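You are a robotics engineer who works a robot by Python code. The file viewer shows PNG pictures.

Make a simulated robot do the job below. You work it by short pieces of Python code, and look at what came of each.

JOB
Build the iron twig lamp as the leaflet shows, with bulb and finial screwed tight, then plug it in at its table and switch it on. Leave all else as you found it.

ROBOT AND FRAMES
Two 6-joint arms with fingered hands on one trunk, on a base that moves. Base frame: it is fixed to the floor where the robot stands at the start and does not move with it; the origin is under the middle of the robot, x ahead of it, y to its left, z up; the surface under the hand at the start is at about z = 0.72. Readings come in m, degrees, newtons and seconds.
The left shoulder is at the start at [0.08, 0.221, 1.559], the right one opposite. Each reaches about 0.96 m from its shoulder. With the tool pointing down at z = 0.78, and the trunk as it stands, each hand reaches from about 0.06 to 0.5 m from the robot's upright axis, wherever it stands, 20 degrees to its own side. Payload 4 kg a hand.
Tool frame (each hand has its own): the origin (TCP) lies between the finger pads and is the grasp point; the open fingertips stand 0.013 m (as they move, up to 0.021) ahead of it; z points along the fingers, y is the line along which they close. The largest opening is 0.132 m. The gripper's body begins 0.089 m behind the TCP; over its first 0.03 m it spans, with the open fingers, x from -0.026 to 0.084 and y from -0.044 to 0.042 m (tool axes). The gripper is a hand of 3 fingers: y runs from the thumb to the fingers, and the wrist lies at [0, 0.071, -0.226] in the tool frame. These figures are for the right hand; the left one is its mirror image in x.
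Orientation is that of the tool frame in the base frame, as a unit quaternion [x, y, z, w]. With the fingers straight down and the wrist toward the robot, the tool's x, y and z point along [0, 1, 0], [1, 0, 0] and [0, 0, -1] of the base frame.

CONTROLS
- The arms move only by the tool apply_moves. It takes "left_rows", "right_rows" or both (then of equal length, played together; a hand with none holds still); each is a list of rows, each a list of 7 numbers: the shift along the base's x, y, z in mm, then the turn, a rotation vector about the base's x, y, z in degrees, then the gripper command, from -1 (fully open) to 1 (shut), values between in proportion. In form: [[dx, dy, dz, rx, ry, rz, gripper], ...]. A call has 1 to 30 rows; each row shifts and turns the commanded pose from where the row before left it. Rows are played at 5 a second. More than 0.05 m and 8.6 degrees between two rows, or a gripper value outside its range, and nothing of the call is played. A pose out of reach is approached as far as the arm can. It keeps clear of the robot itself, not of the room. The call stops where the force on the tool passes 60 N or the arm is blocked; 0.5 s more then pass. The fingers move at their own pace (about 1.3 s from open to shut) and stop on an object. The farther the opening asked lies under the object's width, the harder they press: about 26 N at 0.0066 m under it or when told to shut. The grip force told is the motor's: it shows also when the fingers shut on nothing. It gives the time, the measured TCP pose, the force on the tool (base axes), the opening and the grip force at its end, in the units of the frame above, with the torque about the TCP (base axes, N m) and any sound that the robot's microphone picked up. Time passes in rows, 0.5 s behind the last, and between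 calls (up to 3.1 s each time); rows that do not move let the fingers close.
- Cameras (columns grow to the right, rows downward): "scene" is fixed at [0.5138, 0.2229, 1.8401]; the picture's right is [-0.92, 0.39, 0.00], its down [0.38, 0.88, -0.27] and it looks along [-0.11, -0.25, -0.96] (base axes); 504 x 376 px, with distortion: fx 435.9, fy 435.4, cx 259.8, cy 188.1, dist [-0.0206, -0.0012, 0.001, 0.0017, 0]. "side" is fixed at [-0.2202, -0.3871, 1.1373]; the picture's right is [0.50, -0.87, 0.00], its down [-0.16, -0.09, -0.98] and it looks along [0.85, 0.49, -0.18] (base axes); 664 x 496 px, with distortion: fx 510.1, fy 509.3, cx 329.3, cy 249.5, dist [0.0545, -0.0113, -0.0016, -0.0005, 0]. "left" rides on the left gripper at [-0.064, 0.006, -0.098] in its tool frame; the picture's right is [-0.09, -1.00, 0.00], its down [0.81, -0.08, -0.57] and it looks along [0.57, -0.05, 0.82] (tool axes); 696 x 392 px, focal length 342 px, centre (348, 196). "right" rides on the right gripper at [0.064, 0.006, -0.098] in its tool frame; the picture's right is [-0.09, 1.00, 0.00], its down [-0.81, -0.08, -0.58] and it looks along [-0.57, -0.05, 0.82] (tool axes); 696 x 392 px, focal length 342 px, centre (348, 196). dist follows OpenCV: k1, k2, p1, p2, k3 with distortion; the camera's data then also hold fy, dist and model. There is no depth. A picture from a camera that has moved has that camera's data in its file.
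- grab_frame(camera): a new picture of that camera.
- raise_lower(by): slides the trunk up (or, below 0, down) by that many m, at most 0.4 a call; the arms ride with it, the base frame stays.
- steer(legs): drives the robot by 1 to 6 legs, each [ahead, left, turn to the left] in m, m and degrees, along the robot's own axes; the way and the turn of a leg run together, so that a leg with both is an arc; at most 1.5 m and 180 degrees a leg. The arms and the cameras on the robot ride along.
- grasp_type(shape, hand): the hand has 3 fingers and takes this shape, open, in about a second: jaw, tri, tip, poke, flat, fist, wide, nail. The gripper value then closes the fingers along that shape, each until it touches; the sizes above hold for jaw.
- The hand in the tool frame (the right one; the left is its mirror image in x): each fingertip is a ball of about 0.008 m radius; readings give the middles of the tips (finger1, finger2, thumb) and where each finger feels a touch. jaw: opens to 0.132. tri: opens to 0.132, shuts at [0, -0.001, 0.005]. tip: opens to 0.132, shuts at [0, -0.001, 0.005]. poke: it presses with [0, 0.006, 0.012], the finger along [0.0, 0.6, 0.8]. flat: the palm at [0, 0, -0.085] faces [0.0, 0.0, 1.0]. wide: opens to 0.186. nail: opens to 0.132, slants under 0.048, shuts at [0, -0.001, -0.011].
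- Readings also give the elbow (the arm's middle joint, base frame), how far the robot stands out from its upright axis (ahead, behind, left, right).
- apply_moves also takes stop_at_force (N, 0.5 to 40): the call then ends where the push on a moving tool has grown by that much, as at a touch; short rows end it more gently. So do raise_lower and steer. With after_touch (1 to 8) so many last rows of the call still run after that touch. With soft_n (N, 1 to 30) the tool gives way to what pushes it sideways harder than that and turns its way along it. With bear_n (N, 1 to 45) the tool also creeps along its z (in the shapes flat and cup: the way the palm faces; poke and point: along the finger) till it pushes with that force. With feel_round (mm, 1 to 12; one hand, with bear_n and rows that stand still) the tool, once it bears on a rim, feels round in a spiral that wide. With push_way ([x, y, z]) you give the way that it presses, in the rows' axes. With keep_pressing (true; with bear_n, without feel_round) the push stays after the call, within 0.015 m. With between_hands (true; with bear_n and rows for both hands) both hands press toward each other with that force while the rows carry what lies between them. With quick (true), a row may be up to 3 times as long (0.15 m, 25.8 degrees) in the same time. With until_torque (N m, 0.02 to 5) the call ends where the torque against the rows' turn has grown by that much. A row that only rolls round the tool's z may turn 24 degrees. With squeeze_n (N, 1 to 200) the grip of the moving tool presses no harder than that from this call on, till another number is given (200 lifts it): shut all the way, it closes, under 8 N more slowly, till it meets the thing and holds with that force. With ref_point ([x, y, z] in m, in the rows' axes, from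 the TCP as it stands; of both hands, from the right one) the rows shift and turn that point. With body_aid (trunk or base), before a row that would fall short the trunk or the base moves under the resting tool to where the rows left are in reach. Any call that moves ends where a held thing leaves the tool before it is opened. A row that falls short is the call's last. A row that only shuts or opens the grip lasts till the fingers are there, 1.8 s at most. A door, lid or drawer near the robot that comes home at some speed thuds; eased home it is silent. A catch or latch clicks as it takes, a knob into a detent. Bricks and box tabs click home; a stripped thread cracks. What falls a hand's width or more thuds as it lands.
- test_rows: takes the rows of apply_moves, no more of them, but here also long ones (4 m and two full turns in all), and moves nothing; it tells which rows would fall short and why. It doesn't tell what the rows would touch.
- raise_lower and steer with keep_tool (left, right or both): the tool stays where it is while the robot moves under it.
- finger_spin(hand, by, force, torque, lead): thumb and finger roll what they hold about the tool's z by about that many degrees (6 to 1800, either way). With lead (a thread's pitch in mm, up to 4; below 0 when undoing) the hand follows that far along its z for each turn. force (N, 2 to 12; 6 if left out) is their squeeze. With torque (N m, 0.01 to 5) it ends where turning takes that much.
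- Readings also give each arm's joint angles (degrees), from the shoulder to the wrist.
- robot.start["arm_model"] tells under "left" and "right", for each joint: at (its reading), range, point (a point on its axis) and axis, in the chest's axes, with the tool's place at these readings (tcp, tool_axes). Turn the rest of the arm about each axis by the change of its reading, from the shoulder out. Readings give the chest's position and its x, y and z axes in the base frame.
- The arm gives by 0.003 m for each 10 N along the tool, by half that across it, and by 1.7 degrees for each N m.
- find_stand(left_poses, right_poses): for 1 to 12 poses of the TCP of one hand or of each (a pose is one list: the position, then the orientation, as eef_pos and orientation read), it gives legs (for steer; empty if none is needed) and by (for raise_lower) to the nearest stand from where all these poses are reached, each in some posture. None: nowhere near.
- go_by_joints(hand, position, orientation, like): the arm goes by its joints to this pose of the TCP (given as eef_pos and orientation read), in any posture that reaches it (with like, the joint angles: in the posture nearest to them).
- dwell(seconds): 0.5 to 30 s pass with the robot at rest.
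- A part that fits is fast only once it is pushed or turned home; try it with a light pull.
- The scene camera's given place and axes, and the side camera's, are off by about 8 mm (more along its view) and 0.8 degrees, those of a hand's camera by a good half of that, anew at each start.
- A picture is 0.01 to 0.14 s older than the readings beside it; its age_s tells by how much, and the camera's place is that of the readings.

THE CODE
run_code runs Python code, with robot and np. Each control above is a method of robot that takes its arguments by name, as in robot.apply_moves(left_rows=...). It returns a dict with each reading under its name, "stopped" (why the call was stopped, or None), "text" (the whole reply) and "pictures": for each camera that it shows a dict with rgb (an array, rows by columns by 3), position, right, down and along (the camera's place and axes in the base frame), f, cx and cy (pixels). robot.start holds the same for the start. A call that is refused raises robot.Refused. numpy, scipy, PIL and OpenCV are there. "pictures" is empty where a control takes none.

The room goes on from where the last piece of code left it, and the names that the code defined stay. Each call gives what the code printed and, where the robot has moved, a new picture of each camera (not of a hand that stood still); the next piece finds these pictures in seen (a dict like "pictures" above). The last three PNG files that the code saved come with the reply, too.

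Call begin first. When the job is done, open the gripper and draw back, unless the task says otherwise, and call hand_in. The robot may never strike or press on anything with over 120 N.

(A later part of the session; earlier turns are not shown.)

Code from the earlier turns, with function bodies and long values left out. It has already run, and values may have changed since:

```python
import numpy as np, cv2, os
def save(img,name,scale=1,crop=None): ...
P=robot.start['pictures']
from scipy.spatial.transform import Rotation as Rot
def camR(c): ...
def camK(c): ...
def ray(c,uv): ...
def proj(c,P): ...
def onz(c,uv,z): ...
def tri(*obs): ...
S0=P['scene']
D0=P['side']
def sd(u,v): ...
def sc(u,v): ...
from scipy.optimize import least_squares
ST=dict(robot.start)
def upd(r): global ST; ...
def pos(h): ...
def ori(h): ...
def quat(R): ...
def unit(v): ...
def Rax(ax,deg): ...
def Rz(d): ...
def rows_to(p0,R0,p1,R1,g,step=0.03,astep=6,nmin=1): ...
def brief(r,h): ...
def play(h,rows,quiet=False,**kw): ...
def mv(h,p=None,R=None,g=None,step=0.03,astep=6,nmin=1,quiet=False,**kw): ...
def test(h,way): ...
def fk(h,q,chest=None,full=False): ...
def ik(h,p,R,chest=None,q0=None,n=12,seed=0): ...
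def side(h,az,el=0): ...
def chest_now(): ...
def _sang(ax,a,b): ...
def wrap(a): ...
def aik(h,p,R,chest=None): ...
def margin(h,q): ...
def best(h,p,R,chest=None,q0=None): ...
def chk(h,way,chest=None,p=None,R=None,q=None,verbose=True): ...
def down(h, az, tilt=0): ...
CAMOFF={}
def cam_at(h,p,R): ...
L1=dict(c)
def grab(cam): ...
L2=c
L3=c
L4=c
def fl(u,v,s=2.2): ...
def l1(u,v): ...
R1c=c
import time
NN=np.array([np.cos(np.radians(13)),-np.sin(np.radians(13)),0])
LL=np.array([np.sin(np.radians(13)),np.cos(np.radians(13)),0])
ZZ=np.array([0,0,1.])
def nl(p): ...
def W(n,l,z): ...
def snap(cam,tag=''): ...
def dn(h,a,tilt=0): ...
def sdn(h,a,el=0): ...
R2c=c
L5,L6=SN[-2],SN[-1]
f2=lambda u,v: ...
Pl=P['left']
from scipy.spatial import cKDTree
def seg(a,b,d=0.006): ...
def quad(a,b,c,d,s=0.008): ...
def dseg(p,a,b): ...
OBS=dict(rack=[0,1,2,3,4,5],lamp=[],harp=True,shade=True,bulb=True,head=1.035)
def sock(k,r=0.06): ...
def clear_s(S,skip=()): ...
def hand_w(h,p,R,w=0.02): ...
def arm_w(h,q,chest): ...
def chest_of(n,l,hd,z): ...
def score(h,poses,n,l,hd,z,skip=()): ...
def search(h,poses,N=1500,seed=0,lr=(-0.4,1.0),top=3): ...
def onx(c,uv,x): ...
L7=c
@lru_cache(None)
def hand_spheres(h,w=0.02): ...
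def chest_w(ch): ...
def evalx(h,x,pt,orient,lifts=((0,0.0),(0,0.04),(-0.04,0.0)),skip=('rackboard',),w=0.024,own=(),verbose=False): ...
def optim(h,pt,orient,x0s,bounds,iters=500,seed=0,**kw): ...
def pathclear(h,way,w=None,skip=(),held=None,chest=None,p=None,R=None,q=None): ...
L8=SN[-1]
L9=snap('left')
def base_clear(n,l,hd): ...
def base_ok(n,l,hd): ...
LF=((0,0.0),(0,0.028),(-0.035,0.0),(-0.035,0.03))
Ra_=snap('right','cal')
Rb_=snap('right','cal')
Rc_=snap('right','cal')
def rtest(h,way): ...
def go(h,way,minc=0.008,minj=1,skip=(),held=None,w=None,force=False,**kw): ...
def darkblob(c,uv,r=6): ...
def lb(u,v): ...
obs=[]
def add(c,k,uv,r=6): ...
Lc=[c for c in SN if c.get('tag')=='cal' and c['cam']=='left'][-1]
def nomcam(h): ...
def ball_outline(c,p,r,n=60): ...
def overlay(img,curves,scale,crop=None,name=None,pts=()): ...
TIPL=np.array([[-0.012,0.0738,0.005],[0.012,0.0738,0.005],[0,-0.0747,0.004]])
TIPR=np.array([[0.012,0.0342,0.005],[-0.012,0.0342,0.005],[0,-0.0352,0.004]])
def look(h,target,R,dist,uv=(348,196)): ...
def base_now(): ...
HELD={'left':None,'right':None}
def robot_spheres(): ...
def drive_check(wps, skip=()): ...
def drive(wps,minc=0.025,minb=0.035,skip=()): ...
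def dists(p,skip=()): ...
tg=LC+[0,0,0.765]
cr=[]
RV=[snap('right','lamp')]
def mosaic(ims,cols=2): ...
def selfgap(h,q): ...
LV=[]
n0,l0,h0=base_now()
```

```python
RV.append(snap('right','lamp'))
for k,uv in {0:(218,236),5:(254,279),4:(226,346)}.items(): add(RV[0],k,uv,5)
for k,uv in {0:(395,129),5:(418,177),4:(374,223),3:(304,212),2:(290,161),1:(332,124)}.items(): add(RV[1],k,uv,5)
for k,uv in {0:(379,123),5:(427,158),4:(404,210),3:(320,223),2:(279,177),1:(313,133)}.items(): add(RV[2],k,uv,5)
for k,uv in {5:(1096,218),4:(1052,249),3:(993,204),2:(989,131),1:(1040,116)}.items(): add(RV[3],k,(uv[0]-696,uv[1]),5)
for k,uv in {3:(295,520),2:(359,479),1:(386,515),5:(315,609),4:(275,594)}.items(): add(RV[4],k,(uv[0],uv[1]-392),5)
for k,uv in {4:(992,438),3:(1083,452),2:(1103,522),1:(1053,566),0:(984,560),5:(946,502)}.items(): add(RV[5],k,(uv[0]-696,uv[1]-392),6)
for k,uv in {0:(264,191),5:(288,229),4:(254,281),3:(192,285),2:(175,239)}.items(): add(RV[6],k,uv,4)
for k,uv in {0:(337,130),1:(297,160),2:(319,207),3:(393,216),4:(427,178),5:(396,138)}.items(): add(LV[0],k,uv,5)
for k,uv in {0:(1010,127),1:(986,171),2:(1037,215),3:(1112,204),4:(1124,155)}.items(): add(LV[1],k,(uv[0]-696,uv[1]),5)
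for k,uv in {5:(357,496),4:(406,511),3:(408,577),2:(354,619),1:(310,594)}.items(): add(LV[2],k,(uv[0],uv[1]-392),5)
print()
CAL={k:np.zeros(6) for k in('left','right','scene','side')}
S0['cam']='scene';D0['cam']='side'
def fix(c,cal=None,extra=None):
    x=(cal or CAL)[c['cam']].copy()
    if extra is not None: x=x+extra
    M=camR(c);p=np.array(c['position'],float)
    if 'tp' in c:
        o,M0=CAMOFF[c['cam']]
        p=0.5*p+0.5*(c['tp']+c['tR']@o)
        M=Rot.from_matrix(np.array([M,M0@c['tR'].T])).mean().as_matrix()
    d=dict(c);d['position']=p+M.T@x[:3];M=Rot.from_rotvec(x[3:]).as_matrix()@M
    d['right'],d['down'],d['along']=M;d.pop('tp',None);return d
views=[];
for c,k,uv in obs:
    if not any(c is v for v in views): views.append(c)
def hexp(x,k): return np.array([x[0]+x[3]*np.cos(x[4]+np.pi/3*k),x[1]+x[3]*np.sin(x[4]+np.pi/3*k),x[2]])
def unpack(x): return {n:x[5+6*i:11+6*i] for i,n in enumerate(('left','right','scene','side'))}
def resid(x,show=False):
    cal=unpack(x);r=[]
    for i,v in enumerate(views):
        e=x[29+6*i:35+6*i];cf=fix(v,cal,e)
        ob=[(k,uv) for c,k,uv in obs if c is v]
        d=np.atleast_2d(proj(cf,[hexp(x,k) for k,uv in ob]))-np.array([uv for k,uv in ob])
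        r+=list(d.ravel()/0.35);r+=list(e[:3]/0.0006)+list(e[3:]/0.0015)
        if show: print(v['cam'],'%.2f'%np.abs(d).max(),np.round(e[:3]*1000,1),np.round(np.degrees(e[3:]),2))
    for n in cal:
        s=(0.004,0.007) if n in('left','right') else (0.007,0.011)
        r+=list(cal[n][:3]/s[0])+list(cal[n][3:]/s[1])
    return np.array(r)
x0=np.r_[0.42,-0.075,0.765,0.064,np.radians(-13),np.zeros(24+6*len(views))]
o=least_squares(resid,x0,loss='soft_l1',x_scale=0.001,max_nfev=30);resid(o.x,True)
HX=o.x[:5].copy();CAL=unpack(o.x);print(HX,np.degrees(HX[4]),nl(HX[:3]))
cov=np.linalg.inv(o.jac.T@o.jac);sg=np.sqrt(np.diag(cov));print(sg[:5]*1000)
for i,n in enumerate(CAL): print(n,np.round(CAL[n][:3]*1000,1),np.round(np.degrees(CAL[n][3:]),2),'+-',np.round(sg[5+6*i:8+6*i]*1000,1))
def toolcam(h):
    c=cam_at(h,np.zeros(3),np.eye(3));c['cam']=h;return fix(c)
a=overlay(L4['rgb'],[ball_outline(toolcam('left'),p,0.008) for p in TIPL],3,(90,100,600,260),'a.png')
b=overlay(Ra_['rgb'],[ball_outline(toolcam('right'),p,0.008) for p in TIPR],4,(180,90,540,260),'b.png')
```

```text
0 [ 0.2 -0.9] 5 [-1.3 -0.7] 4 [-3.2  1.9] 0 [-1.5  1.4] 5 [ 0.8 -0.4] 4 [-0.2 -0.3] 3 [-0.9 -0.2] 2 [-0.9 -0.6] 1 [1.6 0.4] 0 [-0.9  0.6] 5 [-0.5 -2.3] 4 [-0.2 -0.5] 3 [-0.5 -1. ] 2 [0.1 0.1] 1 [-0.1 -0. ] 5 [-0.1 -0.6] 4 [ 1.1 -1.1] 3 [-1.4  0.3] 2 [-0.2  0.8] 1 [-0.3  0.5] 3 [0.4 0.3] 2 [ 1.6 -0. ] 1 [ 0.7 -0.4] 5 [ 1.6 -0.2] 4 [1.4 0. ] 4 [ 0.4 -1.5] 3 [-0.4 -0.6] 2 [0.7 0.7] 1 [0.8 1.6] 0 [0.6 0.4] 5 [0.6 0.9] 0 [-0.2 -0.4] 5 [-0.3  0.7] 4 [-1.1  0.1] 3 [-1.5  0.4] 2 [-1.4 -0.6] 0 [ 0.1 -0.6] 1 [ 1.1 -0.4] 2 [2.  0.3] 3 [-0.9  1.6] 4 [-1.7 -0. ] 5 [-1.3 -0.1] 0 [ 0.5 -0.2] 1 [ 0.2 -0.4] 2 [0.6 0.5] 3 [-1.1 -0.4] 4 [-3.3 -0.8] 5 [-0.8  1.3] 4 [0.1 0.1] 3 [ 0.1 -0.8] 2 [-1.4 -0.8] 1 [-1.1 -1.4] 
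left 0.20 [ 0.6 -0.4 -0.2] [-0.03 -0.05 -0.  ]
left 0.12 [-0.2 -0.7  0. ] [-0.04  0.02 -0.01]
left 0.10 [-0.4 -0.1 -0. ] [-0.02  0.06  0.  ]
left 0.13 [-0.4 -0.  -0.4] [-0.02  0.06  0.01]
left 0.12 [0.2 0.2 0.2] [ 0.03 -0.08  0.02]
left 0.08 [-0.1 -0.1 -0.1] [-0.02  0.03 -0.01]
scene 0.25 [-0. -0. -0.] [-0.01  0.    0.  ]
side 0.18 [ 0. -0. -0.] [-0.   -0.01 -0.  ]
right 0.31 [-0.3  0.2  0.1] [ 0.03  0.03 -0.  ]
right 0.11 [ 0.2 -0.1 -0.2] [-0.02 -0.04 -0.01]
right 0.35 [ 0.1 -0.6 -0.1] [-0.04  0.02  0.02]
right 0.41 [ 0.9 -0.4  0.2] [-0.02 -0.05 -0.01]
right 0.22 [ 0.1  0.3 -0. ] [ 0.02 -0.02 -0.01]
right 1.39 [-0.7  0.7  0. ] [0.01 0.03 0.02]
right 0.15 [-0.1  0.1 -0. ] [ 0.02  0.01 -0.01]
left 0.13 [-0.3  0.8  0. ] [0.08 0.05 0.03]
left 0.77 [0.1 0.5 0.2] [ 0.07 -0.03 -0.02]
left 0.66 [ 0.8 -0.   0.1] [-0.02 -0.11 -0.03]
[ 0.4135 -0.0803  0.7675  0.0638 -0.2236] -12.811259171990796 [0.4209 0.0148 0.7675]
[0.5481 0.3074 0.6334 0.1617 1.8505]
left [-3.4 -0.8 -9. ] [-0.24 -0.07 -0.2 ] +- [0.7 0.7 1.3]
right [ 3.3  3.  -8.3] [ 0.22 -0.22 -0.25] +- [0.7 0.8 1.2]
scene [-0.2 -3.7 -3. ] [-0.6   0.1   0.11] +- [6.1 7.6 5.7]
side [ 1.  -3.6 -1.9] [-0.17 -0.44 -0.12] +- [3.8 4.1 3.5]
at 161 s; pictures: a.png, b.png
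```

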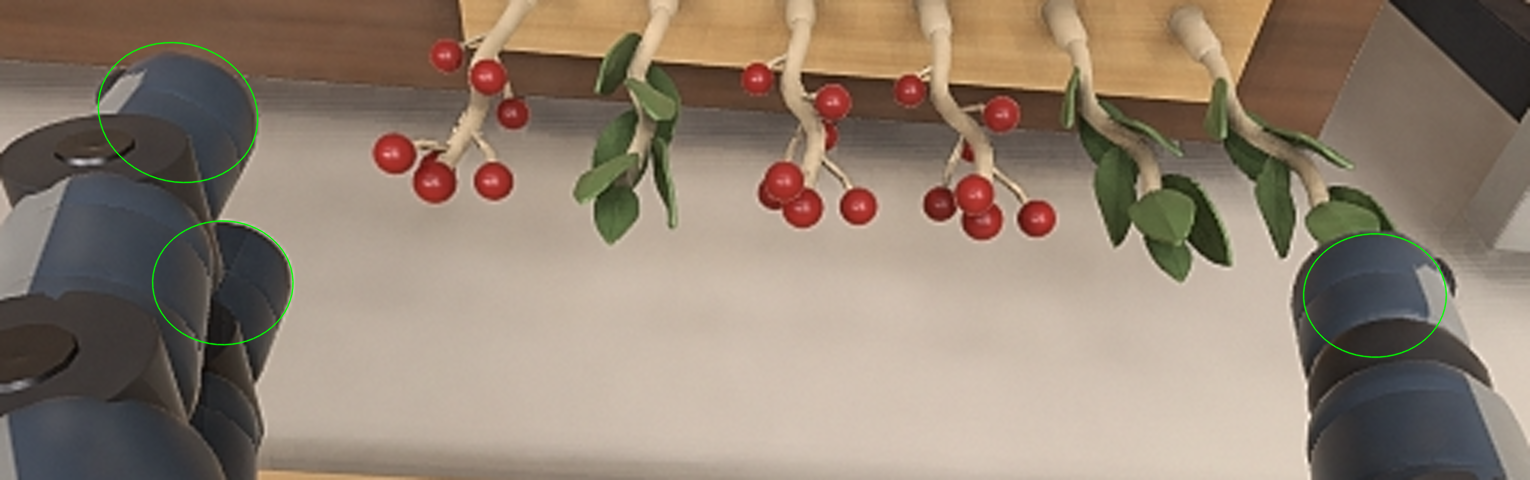

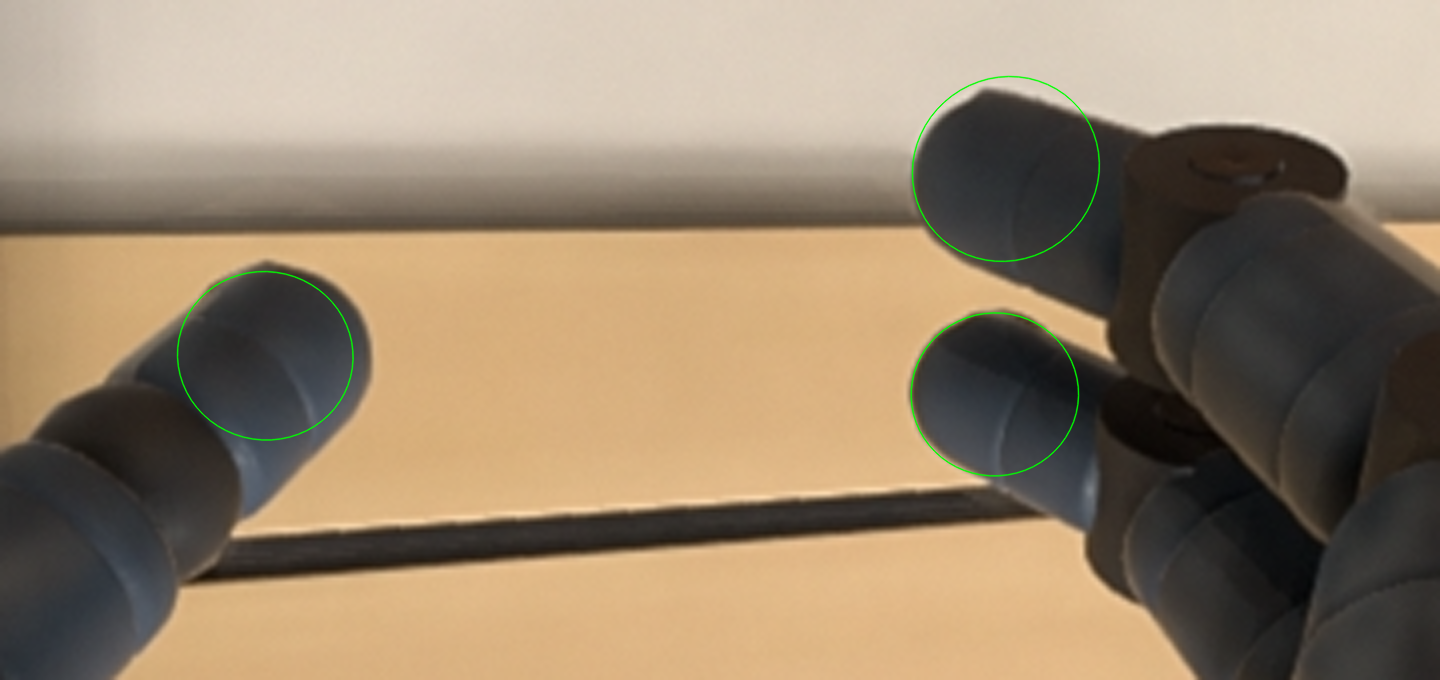

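```python
def T(*ob,name=''):
    p,e=tri(*[(fix(c),uv) for c,uv in ob]);print(name,'nl',nl(p),'err mm',np.round(np.array(e)*1000,1));return p
R0c=P['right'];R0c['cam']='right';Pl['cam']='left'
f0=T((L4,fl(943,666)),(R2c,fl(834,510)),(R1c,fl(675,470)),(RV[0],(192,50)),name='foot0')
f1=T((L4,fl(844,659)),(R2c,fl(786,446)),(R1c,fl(640,420)),(RV[0],(162,46)),name='foot1')
f2_=T((L4,fl(747,650)),(R2c,fl(748,397)),(R1c,fl(612,378)),name='foot2')
f3=T((L4,fl(651,643)),(R2c,fl(718,357)),(R1c,fl(588,342)),name='foot3')
f4=T((L4,fl(556,636)),(R2c,fl(694,324)),name='foot4')
f5=T((L4,fl(463,628)),(R2c,fl(674,298)),name='foot5')
T((R2c,fl(779,626)),(R1c,fl(633,562)),(L4,fl(1000,751)),name='rack bottom corner')
T((R2c,fl(775,586)),(R1c,fl(628,531)),(L4,fl(1007,738)),name='rack top corner')
T((R2c,fl(460,765)),(R1c,fl(388,683)),(RV[0],(177,142)),(RV[1],(363,56)),name='plate corner')
T((R2c,fl(442,603)),(RV[0],(128,135)),(Rc_,(68,210)),name='wedge rear right')
T((L2,(247,47)),(L3,(270,70)),(L1,(159,46)),(RV[1],(262,125)),name='leaflet BR')
T((L2,(600,91)),(L1,(497,87)),(L5,f2(707,706)),name='leaflet BL')
T((L2,(176,334)),(S0,sc(563,741)),(D0,sd(782,160)),(L7,f2(718,263)),name='leaflet TR')
T((L5,f2(854,295)),(L6,f2(1284,495)),(L8,(378,273)),name='leaflet TL')
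o,v=ray(fix(R2c),fl(8,90));t=(0.25-o@LL)/(v@LL);print('wedge top',nl(o+t*v))
T((S0,(742/3-.33,455/3-.33)),(D0,np.array(sd(836,104))-.36),name='lamp socket top')
BERRY0=[(T((L4,fl(*a)),(R2c,fl(*b))),0) for a,b in (((1005,601),(852,345)),((957,559),(858,283)),((975,585),(784,222)),((1044,528),(798,70)),((971,509),(812,100)),((1014,509),(835,97)))]
T((L4,fl(950,640)),(R2c,fl(834,445)),name='collar top')
print('table back edge',nl(onz(fix(R1c),fl(1160,858),0.72)),nl(onz(fix(R1c),fl(700,372),0.72)))
print('grey corner',nl(onz(fix(L9),f2(868,408),0.73)),'main corner',nl(onz(fix(L9),f2(1070,562),0.72)))
T((L5,f2(585,241)),(L6,f2(969,285)),name='shirt')
```

```text
foot0 nl [0.7702 0.2237 0.7451] err mm [1.1 0.2 2.4 2.2]
foot1 nl [0.7704 0.2822 0.7443] err mm [0.9 0.4 2.7 2.1]
foot2 nl [0.771  0.3405 0.7431] err mm [1.8 1.1 2.1]
foot3 nl [0.771  0.399  0.7434] err mm [1.5 1.2 2.1]
foot4 nl [0.7711 0.457  0.7456] err mm [0.4 0.4]
foot5 nl [0.7715 0.515  0.7454] err mm [0.6 0.6]
rack bottom corner nl [0.7313 0.1892 0.722 ] err mm [0.9 1.4 1. ]
rack top corner nl [0.7317 0.1902 0.7423] err mm [1.2 1.2 1.5]
plate corner nl [0.611  0.1719 0.7215] err mm [0.3 1.8 1.  1.6]
wedge rear right nl [0.6054 0.2529 0.7245] err mm [1.3 1.7 0.7]
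leaflet BR nl [0.4209 0.1791 0.7232] err mm [1.5 0.5 1.4 2.6]
leaflet BL nl [0.4385 0.5993 0.7254] err mm [1.5 2.5 1.1]
leaflet TR nl [0.5705 0.1742 0.9831] err mm [5.9 2.2 2.4 3.2]
leaflet TL nl [0.5813 0.592  0.9921] err mm [0.2 0.5 0.3]
wedge top [0.5485 0.25   0.9266]
lamp socket top nl [0.4214 0.0162 1.043 ] err mm [0.5 0.5]
 nl [0.7714 0.2079 0.8285] err mm [1. 1.]
 nl [0.7861 0.2335 0.8415] err mm [1.1 1.1]
 nl [0.7567 0.2333 0.8688] err mm [1.1 1.1]
 nl [0.7569 0.2166 0.9187] err mm [1.2 1.2]
 nl [0.7719 0.2419 0.9068] err mm [1.3 1.3]
 nl [0.7722 0.224  0.9091] err mm [0.9 0.9]
collar top nl [0.7722 0.2255 0.7767] err mm [1.1 1.1]
table back edge [ 0.8451 -0.0378  0.72  ] [0.8365 0.3521 0.72  ]
grey corner [0.1293 0.7027 0.73  ] main corner [0.2299 0.6121 0.72  ]
shirt nl [0.732  0.8498 0.7947] err mm [1.8 1.8]
at 161 s; pictures: none, as the robot has not moved
```

```python
T((L5,f2(818,217)),(L8,(393,294)),(L4,fl(240,460)),name='grey far corner')
T((L5,f2(585,241)),(L6,f2(969,285)),(L8,(505,257)),name='shirt far')
T((L6,f2(378,538)),(L9,f2(1268,148)),name='shirt near (approx)')
for z in (0.75,0.78,0.8): print(z,'grey near corner',nl(onz(fix(L9),f2(868,408),z)),nl(onz(fix(L6),f2(195,783),z)),nl(onz(fix(L6),f2(147,235),z)),nl(onz(fix(L6),f2(528,783),z)))
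for n,c,uv in (('rear table leg',L9,(215,645)),('grey leg',L9,(785,635)),('main leg',L9,(872,735))):
    print(n,nl(onz(fix(c),f2(*uv),0)))
for nw in (0.83,0.84,0.85):
    out=[]
    for c,uv in ((L4,fl(700,283)),(R1c,fl(900,28)),(D0,(580,255)),(Ra_,(348,147)),(Rb_,(415,100))):
        o,v=ray(fix(c),uv);t=(nw-o@NN)/(v@NN);out.append(nl(o+t*v)[2])
    print(nw,np.round(out,3))
T((L2,(176,334)),(S0,sc(563,741)),(D0,sd(782,160)),(L7,f2(718,263)),name='leaflet TR')
T((S0,sc(563,741)),(D0,sd(782,160)),(L7,f2(718,263)),name='leaflet TR')
save(np.vstack([L5['rgb'][::-1,::-1],L8['rgb'][::-1,::-1]]),'a.png',1.5)
```

```text
grey far corner nl [0.8511 0.6721 0.7944] err mm [1.2 1.3 0.5]
shirt far nl [0.7206 0.842  0.8076] err mm [1.7 2.1 0.5]
shirt near (approx) nl [0.2639 0.76   0.9009] err mm [22.8 22.8]
0.75 grey near corner [0.1237 0.6919 0.75  ] [0.0837 0.7683 0.75  ] [0.0829 1.3104 0.75  ] [0.2625 0.6758 0.75  ]
0.78 grey near corner [0.1152 0.6758 0.78  ] [0.0995 0.7571 0.78  ] [0.0987 1.2649 0.78  ] [0.267  0.6704 0.78  ]
0.8 grey near corner [0.1095 0.6651 0.8   ] [0.11   0.7496 0.8   ] [0.1093 1.2345 0.8   ] [0.2699 0.6668 0.8   ]
rear table leg [-0.7081  0.692   0.    ]
grey leg [0.1589 0.7033 0.    ]
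main leg [0.2735 0.5666 0.    ]
0.83 [0.976 0.962 0.97  0.965 0.953]
0.84 [0.968 0.96  0.969 0.962 0.948]
0.85 [0.96  0.958 0.967 0.96  0.942]
leaflet TR nl [0.5705 0.1742 0.9831] err mm [5.9 2.2 2.4 3.2]
leaflet TR nl [0.5693 0.1716 0.9833] err mm [1.5 1.1 0.6]
at 161 s; pictures: a.png
```

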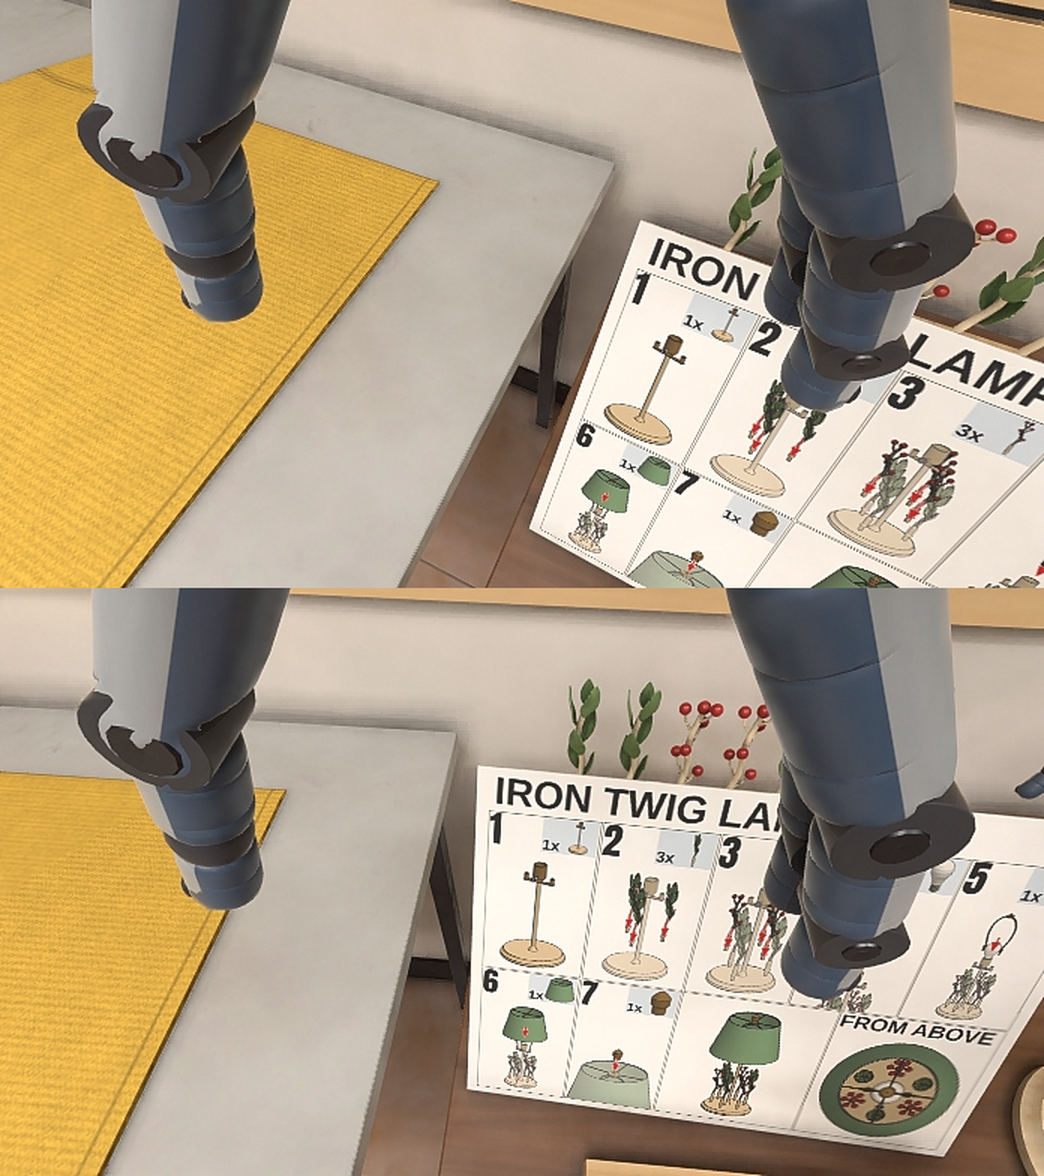

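```python
ZT=0.72;ZR=0.743
TW=[W(0.7707,0.2237+0.0583*i,ZR) for i in range(6)]
LC=np.array([HX[0],HX[1],0.])
def sock(k): return hexp(HX,k)
LEAF=np.vstack([quad(W(.421,.177,.722),W(.438,.6,.722),W(.586,.594,.985),W(.569,.171,.985)),
  quad(W(.606,.252,.722),W(.617,.52,.722),W(.559,.52,.927),W(.548,.25,.927)),
  quad(W(.43,.252,.722),W(.606,.252,.722),W(.548,.25,.927),W(.547,.25,.927)),
  quad(W(.44,.52,.722),W(.617,.52,.722),W(.559,.52,.927),W(.558,.52,.927))])
TLEAF=cKDTree(LEAF)
LEGS=((0.273,0.57),(0.27,-0.53),(0.159,0.712),(-0.708,0.70),(0.15,2.17),(-0.39,1.92))
def base_clear(n,l,hd):
    c,s=np.cos(np.radians(hd)),np.sin(np.radians(hd));m=9
    for x,y in ((-0.04,0.135),(-0.04,-0.135),(-0.22,0.135),(-0.22,-0.135),(-0.04,0)):
        nn,ll=n+c*x-s*y,l+s*x+c*y
        m=min(m,0.228-nn,np.hypot(max(0.108-nn,0),max(0.663-ll,0)),nn+0.66)
    for ln,ll in LEGS:
        x,y=c*(ln-n)+s*(ll-l),-s*(ln-n)+c*(ll-l)
        q=np.array([abs(x)-0.21,abs(y)-0.18]);m=min(m,np.linalg.norm(np.maximum(q,0))+min(q.max(),0)-0.08-0.025)
    return m
OBS.update(other=None,lharp=False,lshade=False,head=1.043)
SHADE=W(.46,-.365,0);HARP=W(.347,.385,0);BULB=W(.347,.272,0)
def dists(p,skip=()):
    D={}
    n=p@NN;l=p@LL;z=p[:,2]
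    def box(n0,n1,l0,l1,z0,z1):
        q=np.c_[np.maximum(n0-n,n-n1),np.maximum(l0-l,l-l1),np.maximum(z0-z,z-z1)]
        return np.linalg.norm(np.maximum(q,0),axis=1)+np.minimum(q.max(1),0)
    D['wall']=np.minimum(0.85-n,box(0.835,1,-2,3,0.955,3))
    D['conduit']=dseg(p,W(.82,-.19,.74),W(.82,-.19,2.0))-0.018
    D['table']=box(0.228,0.86,-0.57,0.615,0.66,ZT);D['grey']=box(0.108,0.86,0.663,2.2,0.74,0.801)
    D['rear']=box(-1.3,-0.66,-0.6,0.76,0.6,1.0)
    D['rackboard']=box(0.731,0.812,0.188,0.552,0.7,ZR)
    D['partsboard']=box(0.305,0.388,0.185,0.50,0.7,ZR)
    D['leaflet']=TLEAF.query(p)[0]
    D['outlet']=box(0.67,0.77,-0.24,-0.14,0.7,0.765)
    D['sidecam']=dseg(p,np.array([-0.25,-0.405,0.0]),np.array([-0.25,-0.405,1.14]))-0.04
    def twig(f): return np.minimum(dseg(p,f,f+[0,0,.07])-0.006,dseg(p,f+[0,0,.09],f+[0,0,.17])-0.026)
    for i in OBS['rack']: D['tw%d'%i]=twig(TW[i])
    if 'tw0' in D:
        f=TW[0]
        D['tw0']=np.minimum(np.minimum(dseg(p,f,f+[0,0,.03])-0.006,dseg(p,f,f+[0,0,.085])-0.005),dseg(p,f+[0,0,.12],f+[0,0,.16])-0.027)
        for b,e in BERRY0: D['tw0']=np.minimum(D['tw0'],np.linalg.norm(p-b,axis=1)-0.008)
    for k in OBS['lamp']: D['ltw%d'%k]=twig(sock(k))
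    D['stem']=dseg(p,LC+[0,0,.72],LC+[0,0,1.0])-0.007
    D['head']=np.minimum(np.minimum(dseg(p,LC+[0,0,1.01],LC+[0,0,OBS['head']-0.015])-0.026,dseg(p,LC+[0,0,1.0]-.042*LL,LC+[0,0,1.0]+.042*LL)-0.012),dseg(p,LC+[0,0,1.01],LC+[0,0,1.01]-0.04*NN)-0.01)
    r=np.linalg.norm(p[:,:2]-LC[:2],axis=1)
    def cyl(r,R,z1,z0=0.7): q=np.c_[r-R,np.maximum(z-z1,z0-z)];return np.linalg.norm(np.maximum(q,0),axis=1)+np.minimum(q.max(1),0)
    D['lbase']=np.minimum(cyl(r,0.097,0.746),cyl(r,0.072,0.768))
    if OBS['harp']: D['harp']=dseg(p,HARP+[0,0,.75],HARP+[0,0,.89])-0.05
    if OBS['bulb']: D['bulb']=dseg(p,BULB+[0,0,.75],BULB+[0,0,.797])-0.031
    if OBS['shade']: D['shade']=cyl(np.linalg.norm(p[:,:2]-SHADE[:2],axis=1),0.11,0.895)
    if OBS['lharp']: D['lharp']=np.min([dseg(p,LC+[0,0,z0]+a*LL,LC+[0,0,z1]+b*LL)-0.006 for z0,a,z1,b in ((1.0,.04,1.12,.052),(1.0,-.04,1.12,-.052),(1.12,.052,1.18,.0),(1.12,-.052,1.18,0),(1.18,0,1.2,0))],axis=0)
    if OBS['lshade']: D['lshade']=cyl(r,0.11,1.19,1.02)
    if OBS['other'] is not None:
        O=OBS['other'];D['other']=(np.linalg.norm(p[:,None,:]-O[None,:,:3],axis=2)-O[None,:,3]).min(1)
    for k in skip: D.pop(k,None)
    return D
_pc=pathclear
def pathclear(h,way,**kw):
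    if kw.get('chest') is None: OBS['other']=robot_spheres()[1 if h=='left' else 0]
    if kw.get('held') is None: kw['held']=HELD[h]
    try: return _pc(h,way,**kw)
    finally: OBS['other']=None
_mg=margin
def margin(h,q): return min(_mg(h,q),q[1]+27)
B=[(-100,100),(10,35),(-0.3,0.22),(-0.4,1.1),(-80,80),(1.15,1.58)]
GZ=0.023
t=time.time()
OBS['rack']=[0,2,3,4,5]
print('twig1');X1=optim('right',TW[1]+[0,0,GZ],sdn,[(20,21,.119,-.186,30,1.22),(21,20,.12,.19,39,1.25),(20,21,.13,-.1,30,1.33)],B,300,lifts=LF)
OBS['rack']=[0,2,3,4]
print('twig5');X5=optim('left',TW[5]+[0,0,GZ],sdn,[(-40,30,-.14,.5,-46,1.24)],B,400,lifts=LF)
OBS['rack']=[0,2,3]
print('twig4');X4=optim('left',TW[4]+[0,0,GZ],sdn,[(-50,30,-.18,.6,-54,1.17)],B,500,lifts=LF)
B2=list(B);B2[3]=(0.9,1.5)
print('twig4 right');X4r=optim('right',TW[4]+[0,0,GZ],sdn,[(-74,27,0.02,1.15,25,1.2)],B2,400,lifts=LF)
print(time.time()-t)
```

```text
twig1
  0.0143 [20.505, 22.052, 0.143, -0.148, 32.782, 1.254]
  0.0141 [20.505, 21.947, 0.1, 0.155, 45.863, 1.216]
  0.0141 [20.734, 21.909, 0.119, -0.154, 37.534, 1.206]
    q [-25.  22.   0.  62.  23. -12.  81.] fing (0.004455749899810586, 'tw0', 8) body (0.02104749440944128, 'tw0', 3)
    q [-25.  21.   0.  68.  16. -17.  88.] fing (0.004455749899810586, 'tw0', 8) body (0.02104749440944128, 'tw0', 3)
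    q [-28.  17.   0.  69.   9. -14.  95.] fing (0.018344186164385046, 'tw0', 3) body (0.01309232657570801, 'leaflet', 6)
    q [-28.  17.   0.  75.   7. -19.  98.] fing (0.018585540639965197, 'tw0', 3) body (0.01325235172273722, 'leaflet', 11)
twig5
  0.0357 [-30.239, 35.0, -0.202, 0.597, -46.006, 1.206]
    q [ 44.  49.   0.  31.  66. -71.  22.] fing (0.02258281360463505, 'tw4', 36) body (0.035737881958760424, 'leaflet', 34)
    q [ 44.  47.   0.  40.  64. -74.  29.] fing (0.015573121458053276, 'tw4', 36) body (0.03582396381942586, 'leaflet', 35)
    q [ 45.  39.   0.  49.  63. -76.  30.] fing (0.05371567295253525, 'tw4', 32) body (0.03474714712813036, 'leaflet', 5)
    q [ 45.  39.   0.  55.  62. -79.  35.] fing (0.042978938693961154, 'tw4', 36) body (0.04169144730223677, 'leaflet', 5)
twig4
  0.0258 [-52.309, 29.374, -0.178, 0.614, -54.134, 1.15]
    q [ 52.  56.   0.  24.  67. -90.   9.] fing (0.030927085989678624, 'tw3', 32) body (0.02416441187208946, 'grey', 11)
    q [ 52.  53.   0.  35.  68. -93.  16.] fing (0.02666788545886494, 'tw3', 32) body (0.025839562656543955, 'leaflet', 32)
    q [ 54.  47.   0.  42.  68. -95.  16.] fing (0.06470847036157107, 'tw3', 32) body (0.0236731603726859, 'grey', 9)
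    q [ 54.  46.   0.  48.  68. -98.  22.] fing (0.053772439759800235, 'tw3', 32) body (0.045743681098347325, 'grey', 23)
twig4 right
  0.0368 [-76.008, 35.0, 0.004, 1.151, 35.916, 1.245]
    q [ 77.  42.   0.  38.  30. -19.  81.] fing (0.023682879828942585, 'wall', 41) body (0.04291004960497338, 'leaflet', 35)
    q [ 77.  40.   0.  46.  23. -25.  89.] fing (0.021534722868768914, 'tw3', 0) body (0.035890447908498255, 'leaflet', 36)
    q [ 75.  34.   0.  52.  19. -24.  93.] fing (0.032145234669883074, 'wall', 41) body (0.0357856175998181, 'grey', 6)
    q [ 75.  33.   0.  58.  15. -29.  97.] fing (0.032145234669883074, 'wall', 41) body (0.05032537471234693, 'leaflet', 11)
45.564568758010864
at 161 s; pictures: none, as the robot has not moved
```

```python
def gv(w): return float(np.clip(1-w/0.0655,-1,1))
def hdir(R): return unit([R[0,2],R[1,2],0])
def from_stand(st,p,R):
    cp,cR=chest_of(*st);n,l,hd=base_now();cp0,cR0=chest_of(n,l,hd,ST['chest position'][2])
    return cp0+cR0@(cR.T@(np.array(p)-cp)),cR0@cR.T@R
def held_twig(R,gz=GZ):
    up=R.T@ZZ;S=[[*(up*(s-gz)+[0,0,0.005]),0.006] for s in np.arange(-0.015,0.07,0.01)]+[[*(up*(s-gz)+[0,0,0.005]),0.019] for s in np.arange(0.08,0.175,0.01)]
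    return np.array(S)
def tcp_for(axis_pt,R): return np.array(axis_pt)-R[:,2]*0.0047
OBS['rack']=[0,2,3,4,5]
Rg=sdn('right',20.5,22);pg=tcp_for(TW[1]+[0,0,GZ],Rg);hd_=hdir(Rg)
def show_path(st,h,start,way,w,held=None,skip=('rackboard',)):
    ch=chest_of(*st);q,m=best(h,start[0],start[1],ch)
    q=[x for x in aik(h,start[0],start[1],ch) if x[5]<0][0]
    print(st,'start q',np.round(q),'base %.3f'%base_clear(*st[:3]),'chest',clear_s(chest_w(ch)))
    return pathclear(h,way,w=w,chest=ch,p=start[0],R=start[1],q=q,held=held,skip=skip)[:2]
win=[(W(0.71,0.10,0.80),Rg),(W(0.728,0.235,0.775),Rg),(pg-0.03*hd_,Rg),(pg,Rg)]
wout=[(pg+[0,0,.028],Rg),(pg+[0,0,.028]-0.028*hd_,Rg),(W(0.722,0.25,0.795),Rg),(W(0.72,0.10,0.80),Rg),(W(0.68,0.0,0.90),Rg)]
for st in ((0.14,-0.148,33,1.254),(0.14,-0.17,33,1.30),(0.13,-0.19,38,1.28)):
    print(show_path(st,'right',(W(0.68,-0.0,0.92),Rg),win,0.024))
    print(show_path(st,'right',(pg,Rg),wout,0.012,held_twig(Rg)))
```

```text
(0.14, -0.148, 33, 1.254) start q [ -7. -19.   0. 135.  30. -49.  77.] base 0.048 chest (0.17882908712716805, 'head', 3)
  -> [0.71 0.1  0.8 ] q [-17.  -8.   0. 105.  28. -27.  76.] jm 9 jump 3 | body -0.025 ('shade', 23) | fing 0.059 ('table', 16) 
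  -> [0.728 0.235 0.775] q [-26.  11.   0.  79.  12. -18.  93.] jm 21 jump 3 | body -0.030 ('shade', 23) | fing 0.014 ('tw0', 0) 
  -> [0.739 0.27  0.768] q [-27.  17.   0.  69.  10. -14.  94.] jm 40 jump 3 | body 0.010 ('leaflet', 5) | fing 0.011 ('tw0', 0) 
  -> [0.767 0.28  0.768] q [-25.  22.   0.  63.  21. -12.  82.] jm 47 jump 6 | body 0.019 ('leaflet', 6) | fing 0.007 ('tw0', 8) 
(-0.029876443399301567, np.float64(9.009744015184197))
(0.14, -0.148, 33, 1.254) start q [-25.  22.   0.  63.  21. -12.  82.] base 0.048 chest (0.17882908712716805, 'head', 3)
  -> [0.767 0.28  0.796] q [-25.  21.   0.  69.  15. -17.  89.] jm 48 jump 4 | body 0.024 ('tw0', 3) | fing 0.009 ('tw0', 8) | held 0.012 ('tw0', 12)
  -> [0.74  0.271 0.796] q [-27.  17.   0.  75.   8. -19.  96.] jm 44 jump 4 | body 0.014 ('leaflet', 11) | fing 0.016 ('tw0', 5) | held 0.009 ('tw0', 11)
  -> [0.722 0.25  0.795] q [-28.  13.   0.  81.   6. -20.  99.] jm 40 jump 3 | body 0.007 ('leaflet', 5) | fing 0.023 ('tw0', 1) | held 0.006 ('tw0', 11)
  -> [0.72 0.1  0.8 ] q [-15.  -7.   0. 104.  30. -28.  73.] jm 20 jump 2 | body -0.030 ('shade', 23) | fing 0.022 ('tw0', 0) | held -0.001 ('tw0', 11)
  -> [ 0.68 -0.    0.9 ] q [ -7. -20.   0. 132.  32. -45.  74.] jm 7 jump 3 | body -0.024 ('shade', 23) | fing 0.067 ('table', 16) | held 0.042 ('table', 0)
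(-0.030204792972618105, np.float64(7.312729447135439))
(0.14, -0.17, 33, 1.3) start q [-10. -18.   0. 127.  29. -40.  75.] base 0.048 chest (0.20868483865189502, 'head', 3)
  -> [0.71 0.1  0.8 ] q [-19.  -5.   0.  94.  32. -20.  71.] jm 9 jump 3 | body -0.028 ('shade', 23) | fing 0.059 ('table', 16) 
  -> [0.728 0.235 0.775] q [-27.  16.   0.  65.  16.  -8.  89.] jm 24 jump 3 | body -0.030 ('shade', 23) | fing 0.014 ('tw0', 0) 
  -> [0.739 0.27  0.768] q [-28.  24.   0.  52.  26.  -3.  78.] jm 45 jump 7 | body 0.010 ('leaflet', 5) | fing 0.011 ('tw0', 0) 
  -> [0.767 0.28  0.768] q [-26.  29.   0.  43. 106.  -3.  -2.] jm 41 jump 41 | body 0.014 ('head', 27) | fing 0.007 ('tw0', 8) 
(-0.029904566661492167, np.float64(-40.763081330088056))
(0.14, -0.17, 33, 1.3) start q [-26.  29.   0.  43. 106.  -3.  -2.] base 0.048 chest (0.20868483865189502, 'head', 3)
  -> [0.767 0.28  0.796] q [-26.  27.   0.  52.  30.  -7.  74.] jm 46 jump 54 | body 0.016 ('head', 27) | fing 0.009 ('tw0', 8) | held 0.012 ('tw0', 12)
  -> [0.74  0.271 0.796] q [-28.  22.   0.  59.  10.  -8.  95.] jm 49 jump 12 | body 0.014 ('leaflet', 11) | fing 0.016 ('tw0', 5) | held 0.009 ('tw0', 11)
  -> [0.722 0.25  0.795] q [-29.  17.   0.  67.   4. -11. 101.] jm 44 jump 4 | body 0.007 ('leaflet', 5) | fing 0.023 ('tw0', 1) | held 0.006 ('tw0', 11)
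  -> [0.72 0.1  0.8 ] q [-18.  -4.   0.  93.  35. -20.  68.] jm 23 jump 3 | body -0.030 ('shade', 23) | fing 0.022 ('tw0', 0) | held -0.001 ('tw0', 11)
  -> [ 0.68 -0.    0.9 ] q [-10. -19.   0. 124.  32. -37.  73.] jm 8 jump 3 | body -0.028 ('shade', 23) | fing 0.067 ('table', 16) | held 0.042 ('table', 0)
(-0.0303899217568908, np.float64(-53.82683082910802))
(0.13, -0.19, 38, 1.28) start q [ -6. -17.   0. 129.  26. -43.  79.] base 0.046 chest (0.21902557919967536, 'head', 3)
  -> [0.71 0.1  0.8 ] q [-15.  -5.   0.  98.  26. -22.  77.] jm 10 jump 3 | body -0.041 ('shade', 23) | fing 0.059 ('table', 16) 
  -> [0.728 0.235 0.775] q [-23.  15.   0.  69.   9. -11.  95.] jm 24 jump 3 | body -0.044 ('shade', 23) | fing 0.014 ('tw0', 0) 
  -> [0.739 0.27  0.768] q [-24.  23.   0.  57.   8.  -7.  97.] jm 45 jump 4 | body 0.010 ('leaflet', 5) | fing 0.011 ('tw0', 0) 
  -> [0.767 0.28  0.768] q [-22.  28.   0.  49.  39.  -5.  65.] jm 47 jump 19 | body 0.019 ('leaflet', 6) | fing 0.007 ('tw0', 8) 
(-0.043520218461961024, np.float64(10.366675918928365))
(0.13, -0.19, 38, 1.28) start q [-22.  28.   0.  49.  39.  -5.  65.] base 0.046 chest (0.21902557919967536, 'head', 3)
  -> [0.767 0.28  0.796] q [-22.  26.   0.  57.  17. -10.  87.] jm 51 jump 15 | body 0.024 ('tw0', 3) | fing 0.009 ('tw0', 8) | held 0.012 ('tw0', 12)
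  -> [0.74  0.271 0.796] q [-24.  22.   0.  64.   5. -12.  99.] jm 49 jump 7 | body 0.014 ('leaflet', 11) | fing 0.016 ('tw0', 5) | held 0.009 ('tw0', 11)
  -> [0.722 0.25  0.795] q [-24.  17.   0.  71.   1. -14. 103.] jm 44 jump 4 | body 0.007 ('leaflet', 5) | fing 0.023 ('tw0', 1) | held 0.006 ('tw0', 11)
  -> [0.72 0.1  0.8 ] q [-13.  -4.   0.  97.  29. -23.  74.] jm 23 jump 3 | body -0.044 ('shade', 23) | fing 0.022 ('tw0', 0) | held -0.001 ('tw0', 11)
  -> [ 0.68 -0.    0.9 ] q [ -6. -18.   0. 127.  28. -40.  77.] jm 9 jump 3 | body -0.040 ('shade', 23) | fing 0.067 ('table', 16) | held 0.042 ('table', 0)
(-0.04408940939947578, np.float64(8.804319319752125))
at 161 s; pictures: none, as the robot has not moved
```

```python
def evalpath(h,st,poses,w=0.022,rides=(),skip=('rackboard',),heldfrom=1,verbose=False,j6min=14):
    if not base_ok(*st[:3]): return -1+base_clear(*st[:3])
    ch=chest_of(*st);out=[];mg=99;H=held_twig(poses[0][1])
    for i,(p,R) in enumerate(poses):
        s=[x for x in aik(h,p,R,ch) if x[5]<0]
        if not s: return -0.9
        q=s[0];mg=min(mg,margin(h,q),q[3]-12,(abs(q[5])-j6min)+8)
        Sh=hand_w(h,p,R,w);nf=len(Sh)-12
        Sb=np.vstack([Sh[nf:],arm_w(h,q,ch),chest_w(ch)])
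        Hh=H.copy();Hh[:,:3]=H[:,:3]@R.T+p
        for dz in ((0,)+tuple(rides) if i==len(poses)-1 else (0,)):
            dd=np.array([0,0,dz,0])
            cf=clear_s(Sh[:nf]+dd,skip+('table','lbase'));cb=clear_s(Sb+dd);out+=[cf[0]*3,cb[0]]
            chh=clear_s(Hh+dd,skip+('table','lbase')) if i>=heldfrom else (1,)
            out.append(chh[0]*3)
            if verbose: print('   ',np.round(nl(p),3),dz,'q',np.round(q),'fing %.3f'%cf[0],cf[1],'body %.3f'%cb[0],cb[1:],'held %.3f'%chh[0],chh[1:])
    out=np.minimum(out,0.05)
    return min(out.min(),mg*0.003)+0.15*out.mean()
def rsearch(f,x0,sg,lo,hi,iters=400,seed=0):
    rng=np.random.default_rng(seed);x=np.clip(np.array(x0,float),lo,hi);fx=f(x)
    for it in range(iters):
        y=np.clip(x+np.array(sg)*rng.normal(size=len(x))*(rng.random(len(x))<0.45)*rng.choice([0.25,0.7,1.6]),lo,hi);g=f(y)
        if g>fx: x,fx=y,g
    return fx,x
def pickposes(h,i,x):
    a,el,a2,n2,l2=x[4:9]
    R=sdn(h,a,el);pg=tcp_for(TW[i]+[0,0,GZ],R);R2=sdn(h,a2,el);p2=W(n2,l2,pg[2]+0.028);Rm=sdn(h,(a+a2)/2,el)
    p1=pg+[0,0,.026]-0.016*hdir(R)
    return [(pg,R),(pg+[0,0,.026],R),(p1,R),((p1+p2)/2,Rm),(p2,R2)]
OBS['rack']=[0,2,3,4,5]
sg=[.03,.04,6,.03,3,2,4,.008,.01];lo=[-.3,-.4,-80,1.15,0,10,0,.68,.15];hi=[.22,.5,80,1.47,40,32,60,.74,.3]
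t=time.time();res=[]
for x0,rides in (([.143,-.148,33,1.25,20.5,22,30,.725,.25],(.05,.1,.15,.2)),([.16,0.08,20,1.44,20.5,22,30,.725,.25],(.04,.08,.12)),([.12,0.05,40,1.42,20.5,25,30,.725,.25],(.04,.08,.12))):
    f=lambda x: evalpath('right',x[:4],pickposes('right',1,x),rides=rides)
    fx,x=rsearch(f,x0,sg,lo,hi,450);print('%.4f'%fx,np.round(x,3).tolist());res.append(x)
    evalpath('right',x[:4],pickposes('right',1,x),rides=rides,verbose=True)
print(time.time()-t)
```

```text
0.0253 [0.074, -0.237, 53.023, 1.249, 20.666, 23.696, 45.728, 0.723, 0.292]
    [0.767 0.28  0.768] 0 q [ -3.  28.   0.  56.  30. -13.  74.] fing 0.007 tw0 body 0.022 ('tw0', 3) held 1.000 ()
    [0.767 0.28  0.794] 0 q [ -3.  27.   0.  62.  22. -18.  82.] fing 0.007 tw0 body 0.022 ('tw0', 3) held 0.012 ('tw0', 11)
    [0.752 0.275 0.794] 0 q [ -4.  24.   0.  65.  18. -19.  87.] fing 0.013 tw0 body 0.020 ('leaflet', 11) held 0.009 ('tw0', 11)
    [0.737 0.283 0.795] 0 q [ -1.  22.   0.  68.  48. -29.  55.] fing 0.020 tw0 body 0.026 ('leaflet', 5) held 0.017 ('tw2', 9)
    [0.723 0.292 0.796] 0 q [  2.  23.   0.  68.  61. -42.  39.] fing 0.025 tw0 body 0.022 ('shade', 23) held 0.019 ('tw2', 9)
    [0.723 0.292 0.796] 0.05 q [  2.  23.   0.  68.  61. -42.  39.] fing 0.010 tw0 body 0.034 ('head', 28) held 0.019 ('tw2', 9)
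    [0.723 0.292 0.796] 0.1 q [  2.  23.   0.  68.  61. -42.  39.] fing 0.014 tw0 body 0.026 ('head', 29) held 0.029 ('tw2', 9)
    [0.723 0.292 0.796] 0.15 q [  2.  23.   0.  68.  61. -42.  39.] fing 0.030 tw0 body 0.024 ('leaflet', 5) held 0.032 ('tw2', 0)
    [0.723 0.292 0.796] 0.2 q [  2.  23.   0.  68.  61. -42.  39.] fing 0.065 tw2 body 0.054 ('leaflet', 5) held 0.045 ('tw2', 0)
0.0040 [0.157, -0.039, 26.89, 1.441, 27.875, 28.258, 39.448, 0.727, 0.293]
    [0.767 0.28  0.768] 0 q [-21.  29.   0.  18. 129. -29. -33.] fing 0.000 tw0 body 0.009 ('tw0', 3) held 1.000 ()
    [0.767 0.28  0.794] 0 q [-21.  20.   0.  40. 106. -23.  -7.] fing 0.000 tw0 body 0.006 ('head', 28) held 0.012 ('tw0', 11)
    [0.753 0.273 0.794] 0 q [-21.  17.   0.  46. 102. -22.  -2.] fing 0.008 tw0 body -0.000 ('head', 28) held 0.007 ('tw0', 11)
    [0.74  0.283 0.795] 0 q [-21.  16.   0.  46.  96. -28.   0.] fing 0.016 tw0 body 0.002 ('head', 28) held 0.016 ('tw2', 9)
    [0.727 0.293 0.796] 0 q [-20.  17.   0.  46.  92. -33.   1.] fing 0.024 tw0 body 0.005 ('head', 28) held 0.015 ('tw2', 9)
    [0.727 0.293 0.796] 0.04 q [-20.  17.   0.  46.  92. -33.   1.] fing 0.010 tw0 body 0.017 ('head', 29) held 0.015 ('tw2', 9)
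    [0.727 0.293 0.796] 0.08 q [-20.  17.   0.  46.  92. -33.   1.] fing 0.010 tw0 body 0.021 ('leaflet', 9) held 0.018 ('tw2', 9)
    [0.727 0.293 0.796] 0.12 q [-20.  17.   0.  46.  92. -33.   1.] fing 0.018 tw0 body 0.020 ('leaflet', 7) held 0.028 ('tw2', 3)
0.0244 [0.139, -0.112, 32.982, 1.211, 20.875, 23.297, 55.083, 0.707, 0.284]
    [0.767 0.28  0.768] 0 q [-22.  16.   0.  79.  19. -25.  86.] fing 0.007 tw0 body 0.022 ('tw0', 3) held 1.000 ()
    [0.767 0.28  0.794] 0 q [-22.  16.   0.  84.  16. -29.  89.] fing 0.007 tw0 body 0.022 ('tw0', 3) held 0.012 ('tw0', 11)
    [0.752 0.275 0.794] 0 q [-23.  14.   0.  87.  14. -29.  91.] fing 0.013 tw0 body 0.019 ('stem', 30) held 0.009 ('tw0', 11)
    [0.729 0.279 0.795] 0 q [-18.  11.   0.  90.  45. -41.  59.] fing 0.022 tw0 body 0.023 ('leaflet', 5) held 0.023 ('tw0', 14)
    [0.707 0.284 0.796] 0 q [-13.  13.   0.  89.  61. -59.  41.] fing 0.029 tw0 body 0.019 ('shade', 23) held 0.036 ('tw2', 9)
    [0.707 0.284 0.796] 0.04 q [-13.  13.   0.  89.  61. -59.  41.] fing 0.015 tw0 body 0.019 ('shade', 23) held 0.036 ('tw2', 9)
    [0.707 0.284 0.796] 0.08 q [-13.  13.   0.  89.  61. -59.  41.] fing 0.015 tw0 body 0.027 ('shade', 23) held 0.038 ('tw2', 9)
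    [0.707 0.284 0.796] 0.12 q [-13.  13.   0.  89.  61. -59.  41.] fing 0.021 tw0 body 0.023 ('leaflet', 5) held 0.049 ('tw2', 0)
69.81597137451172
at 161 s; pictures: none, as the robot has not moved
```

```python
S1=snap('scene');Ln=snap('left')
save(S1['rgb'],'a.png',6,(150,0,280,120))
save(Ln['rgb'],'b.png',4,(160,120,430,310))
save(Lc['rgb'],'c.png',4,(320,0,660,140))
```

```text
at 161 s; pictures: a.png, b.png, c.png
```

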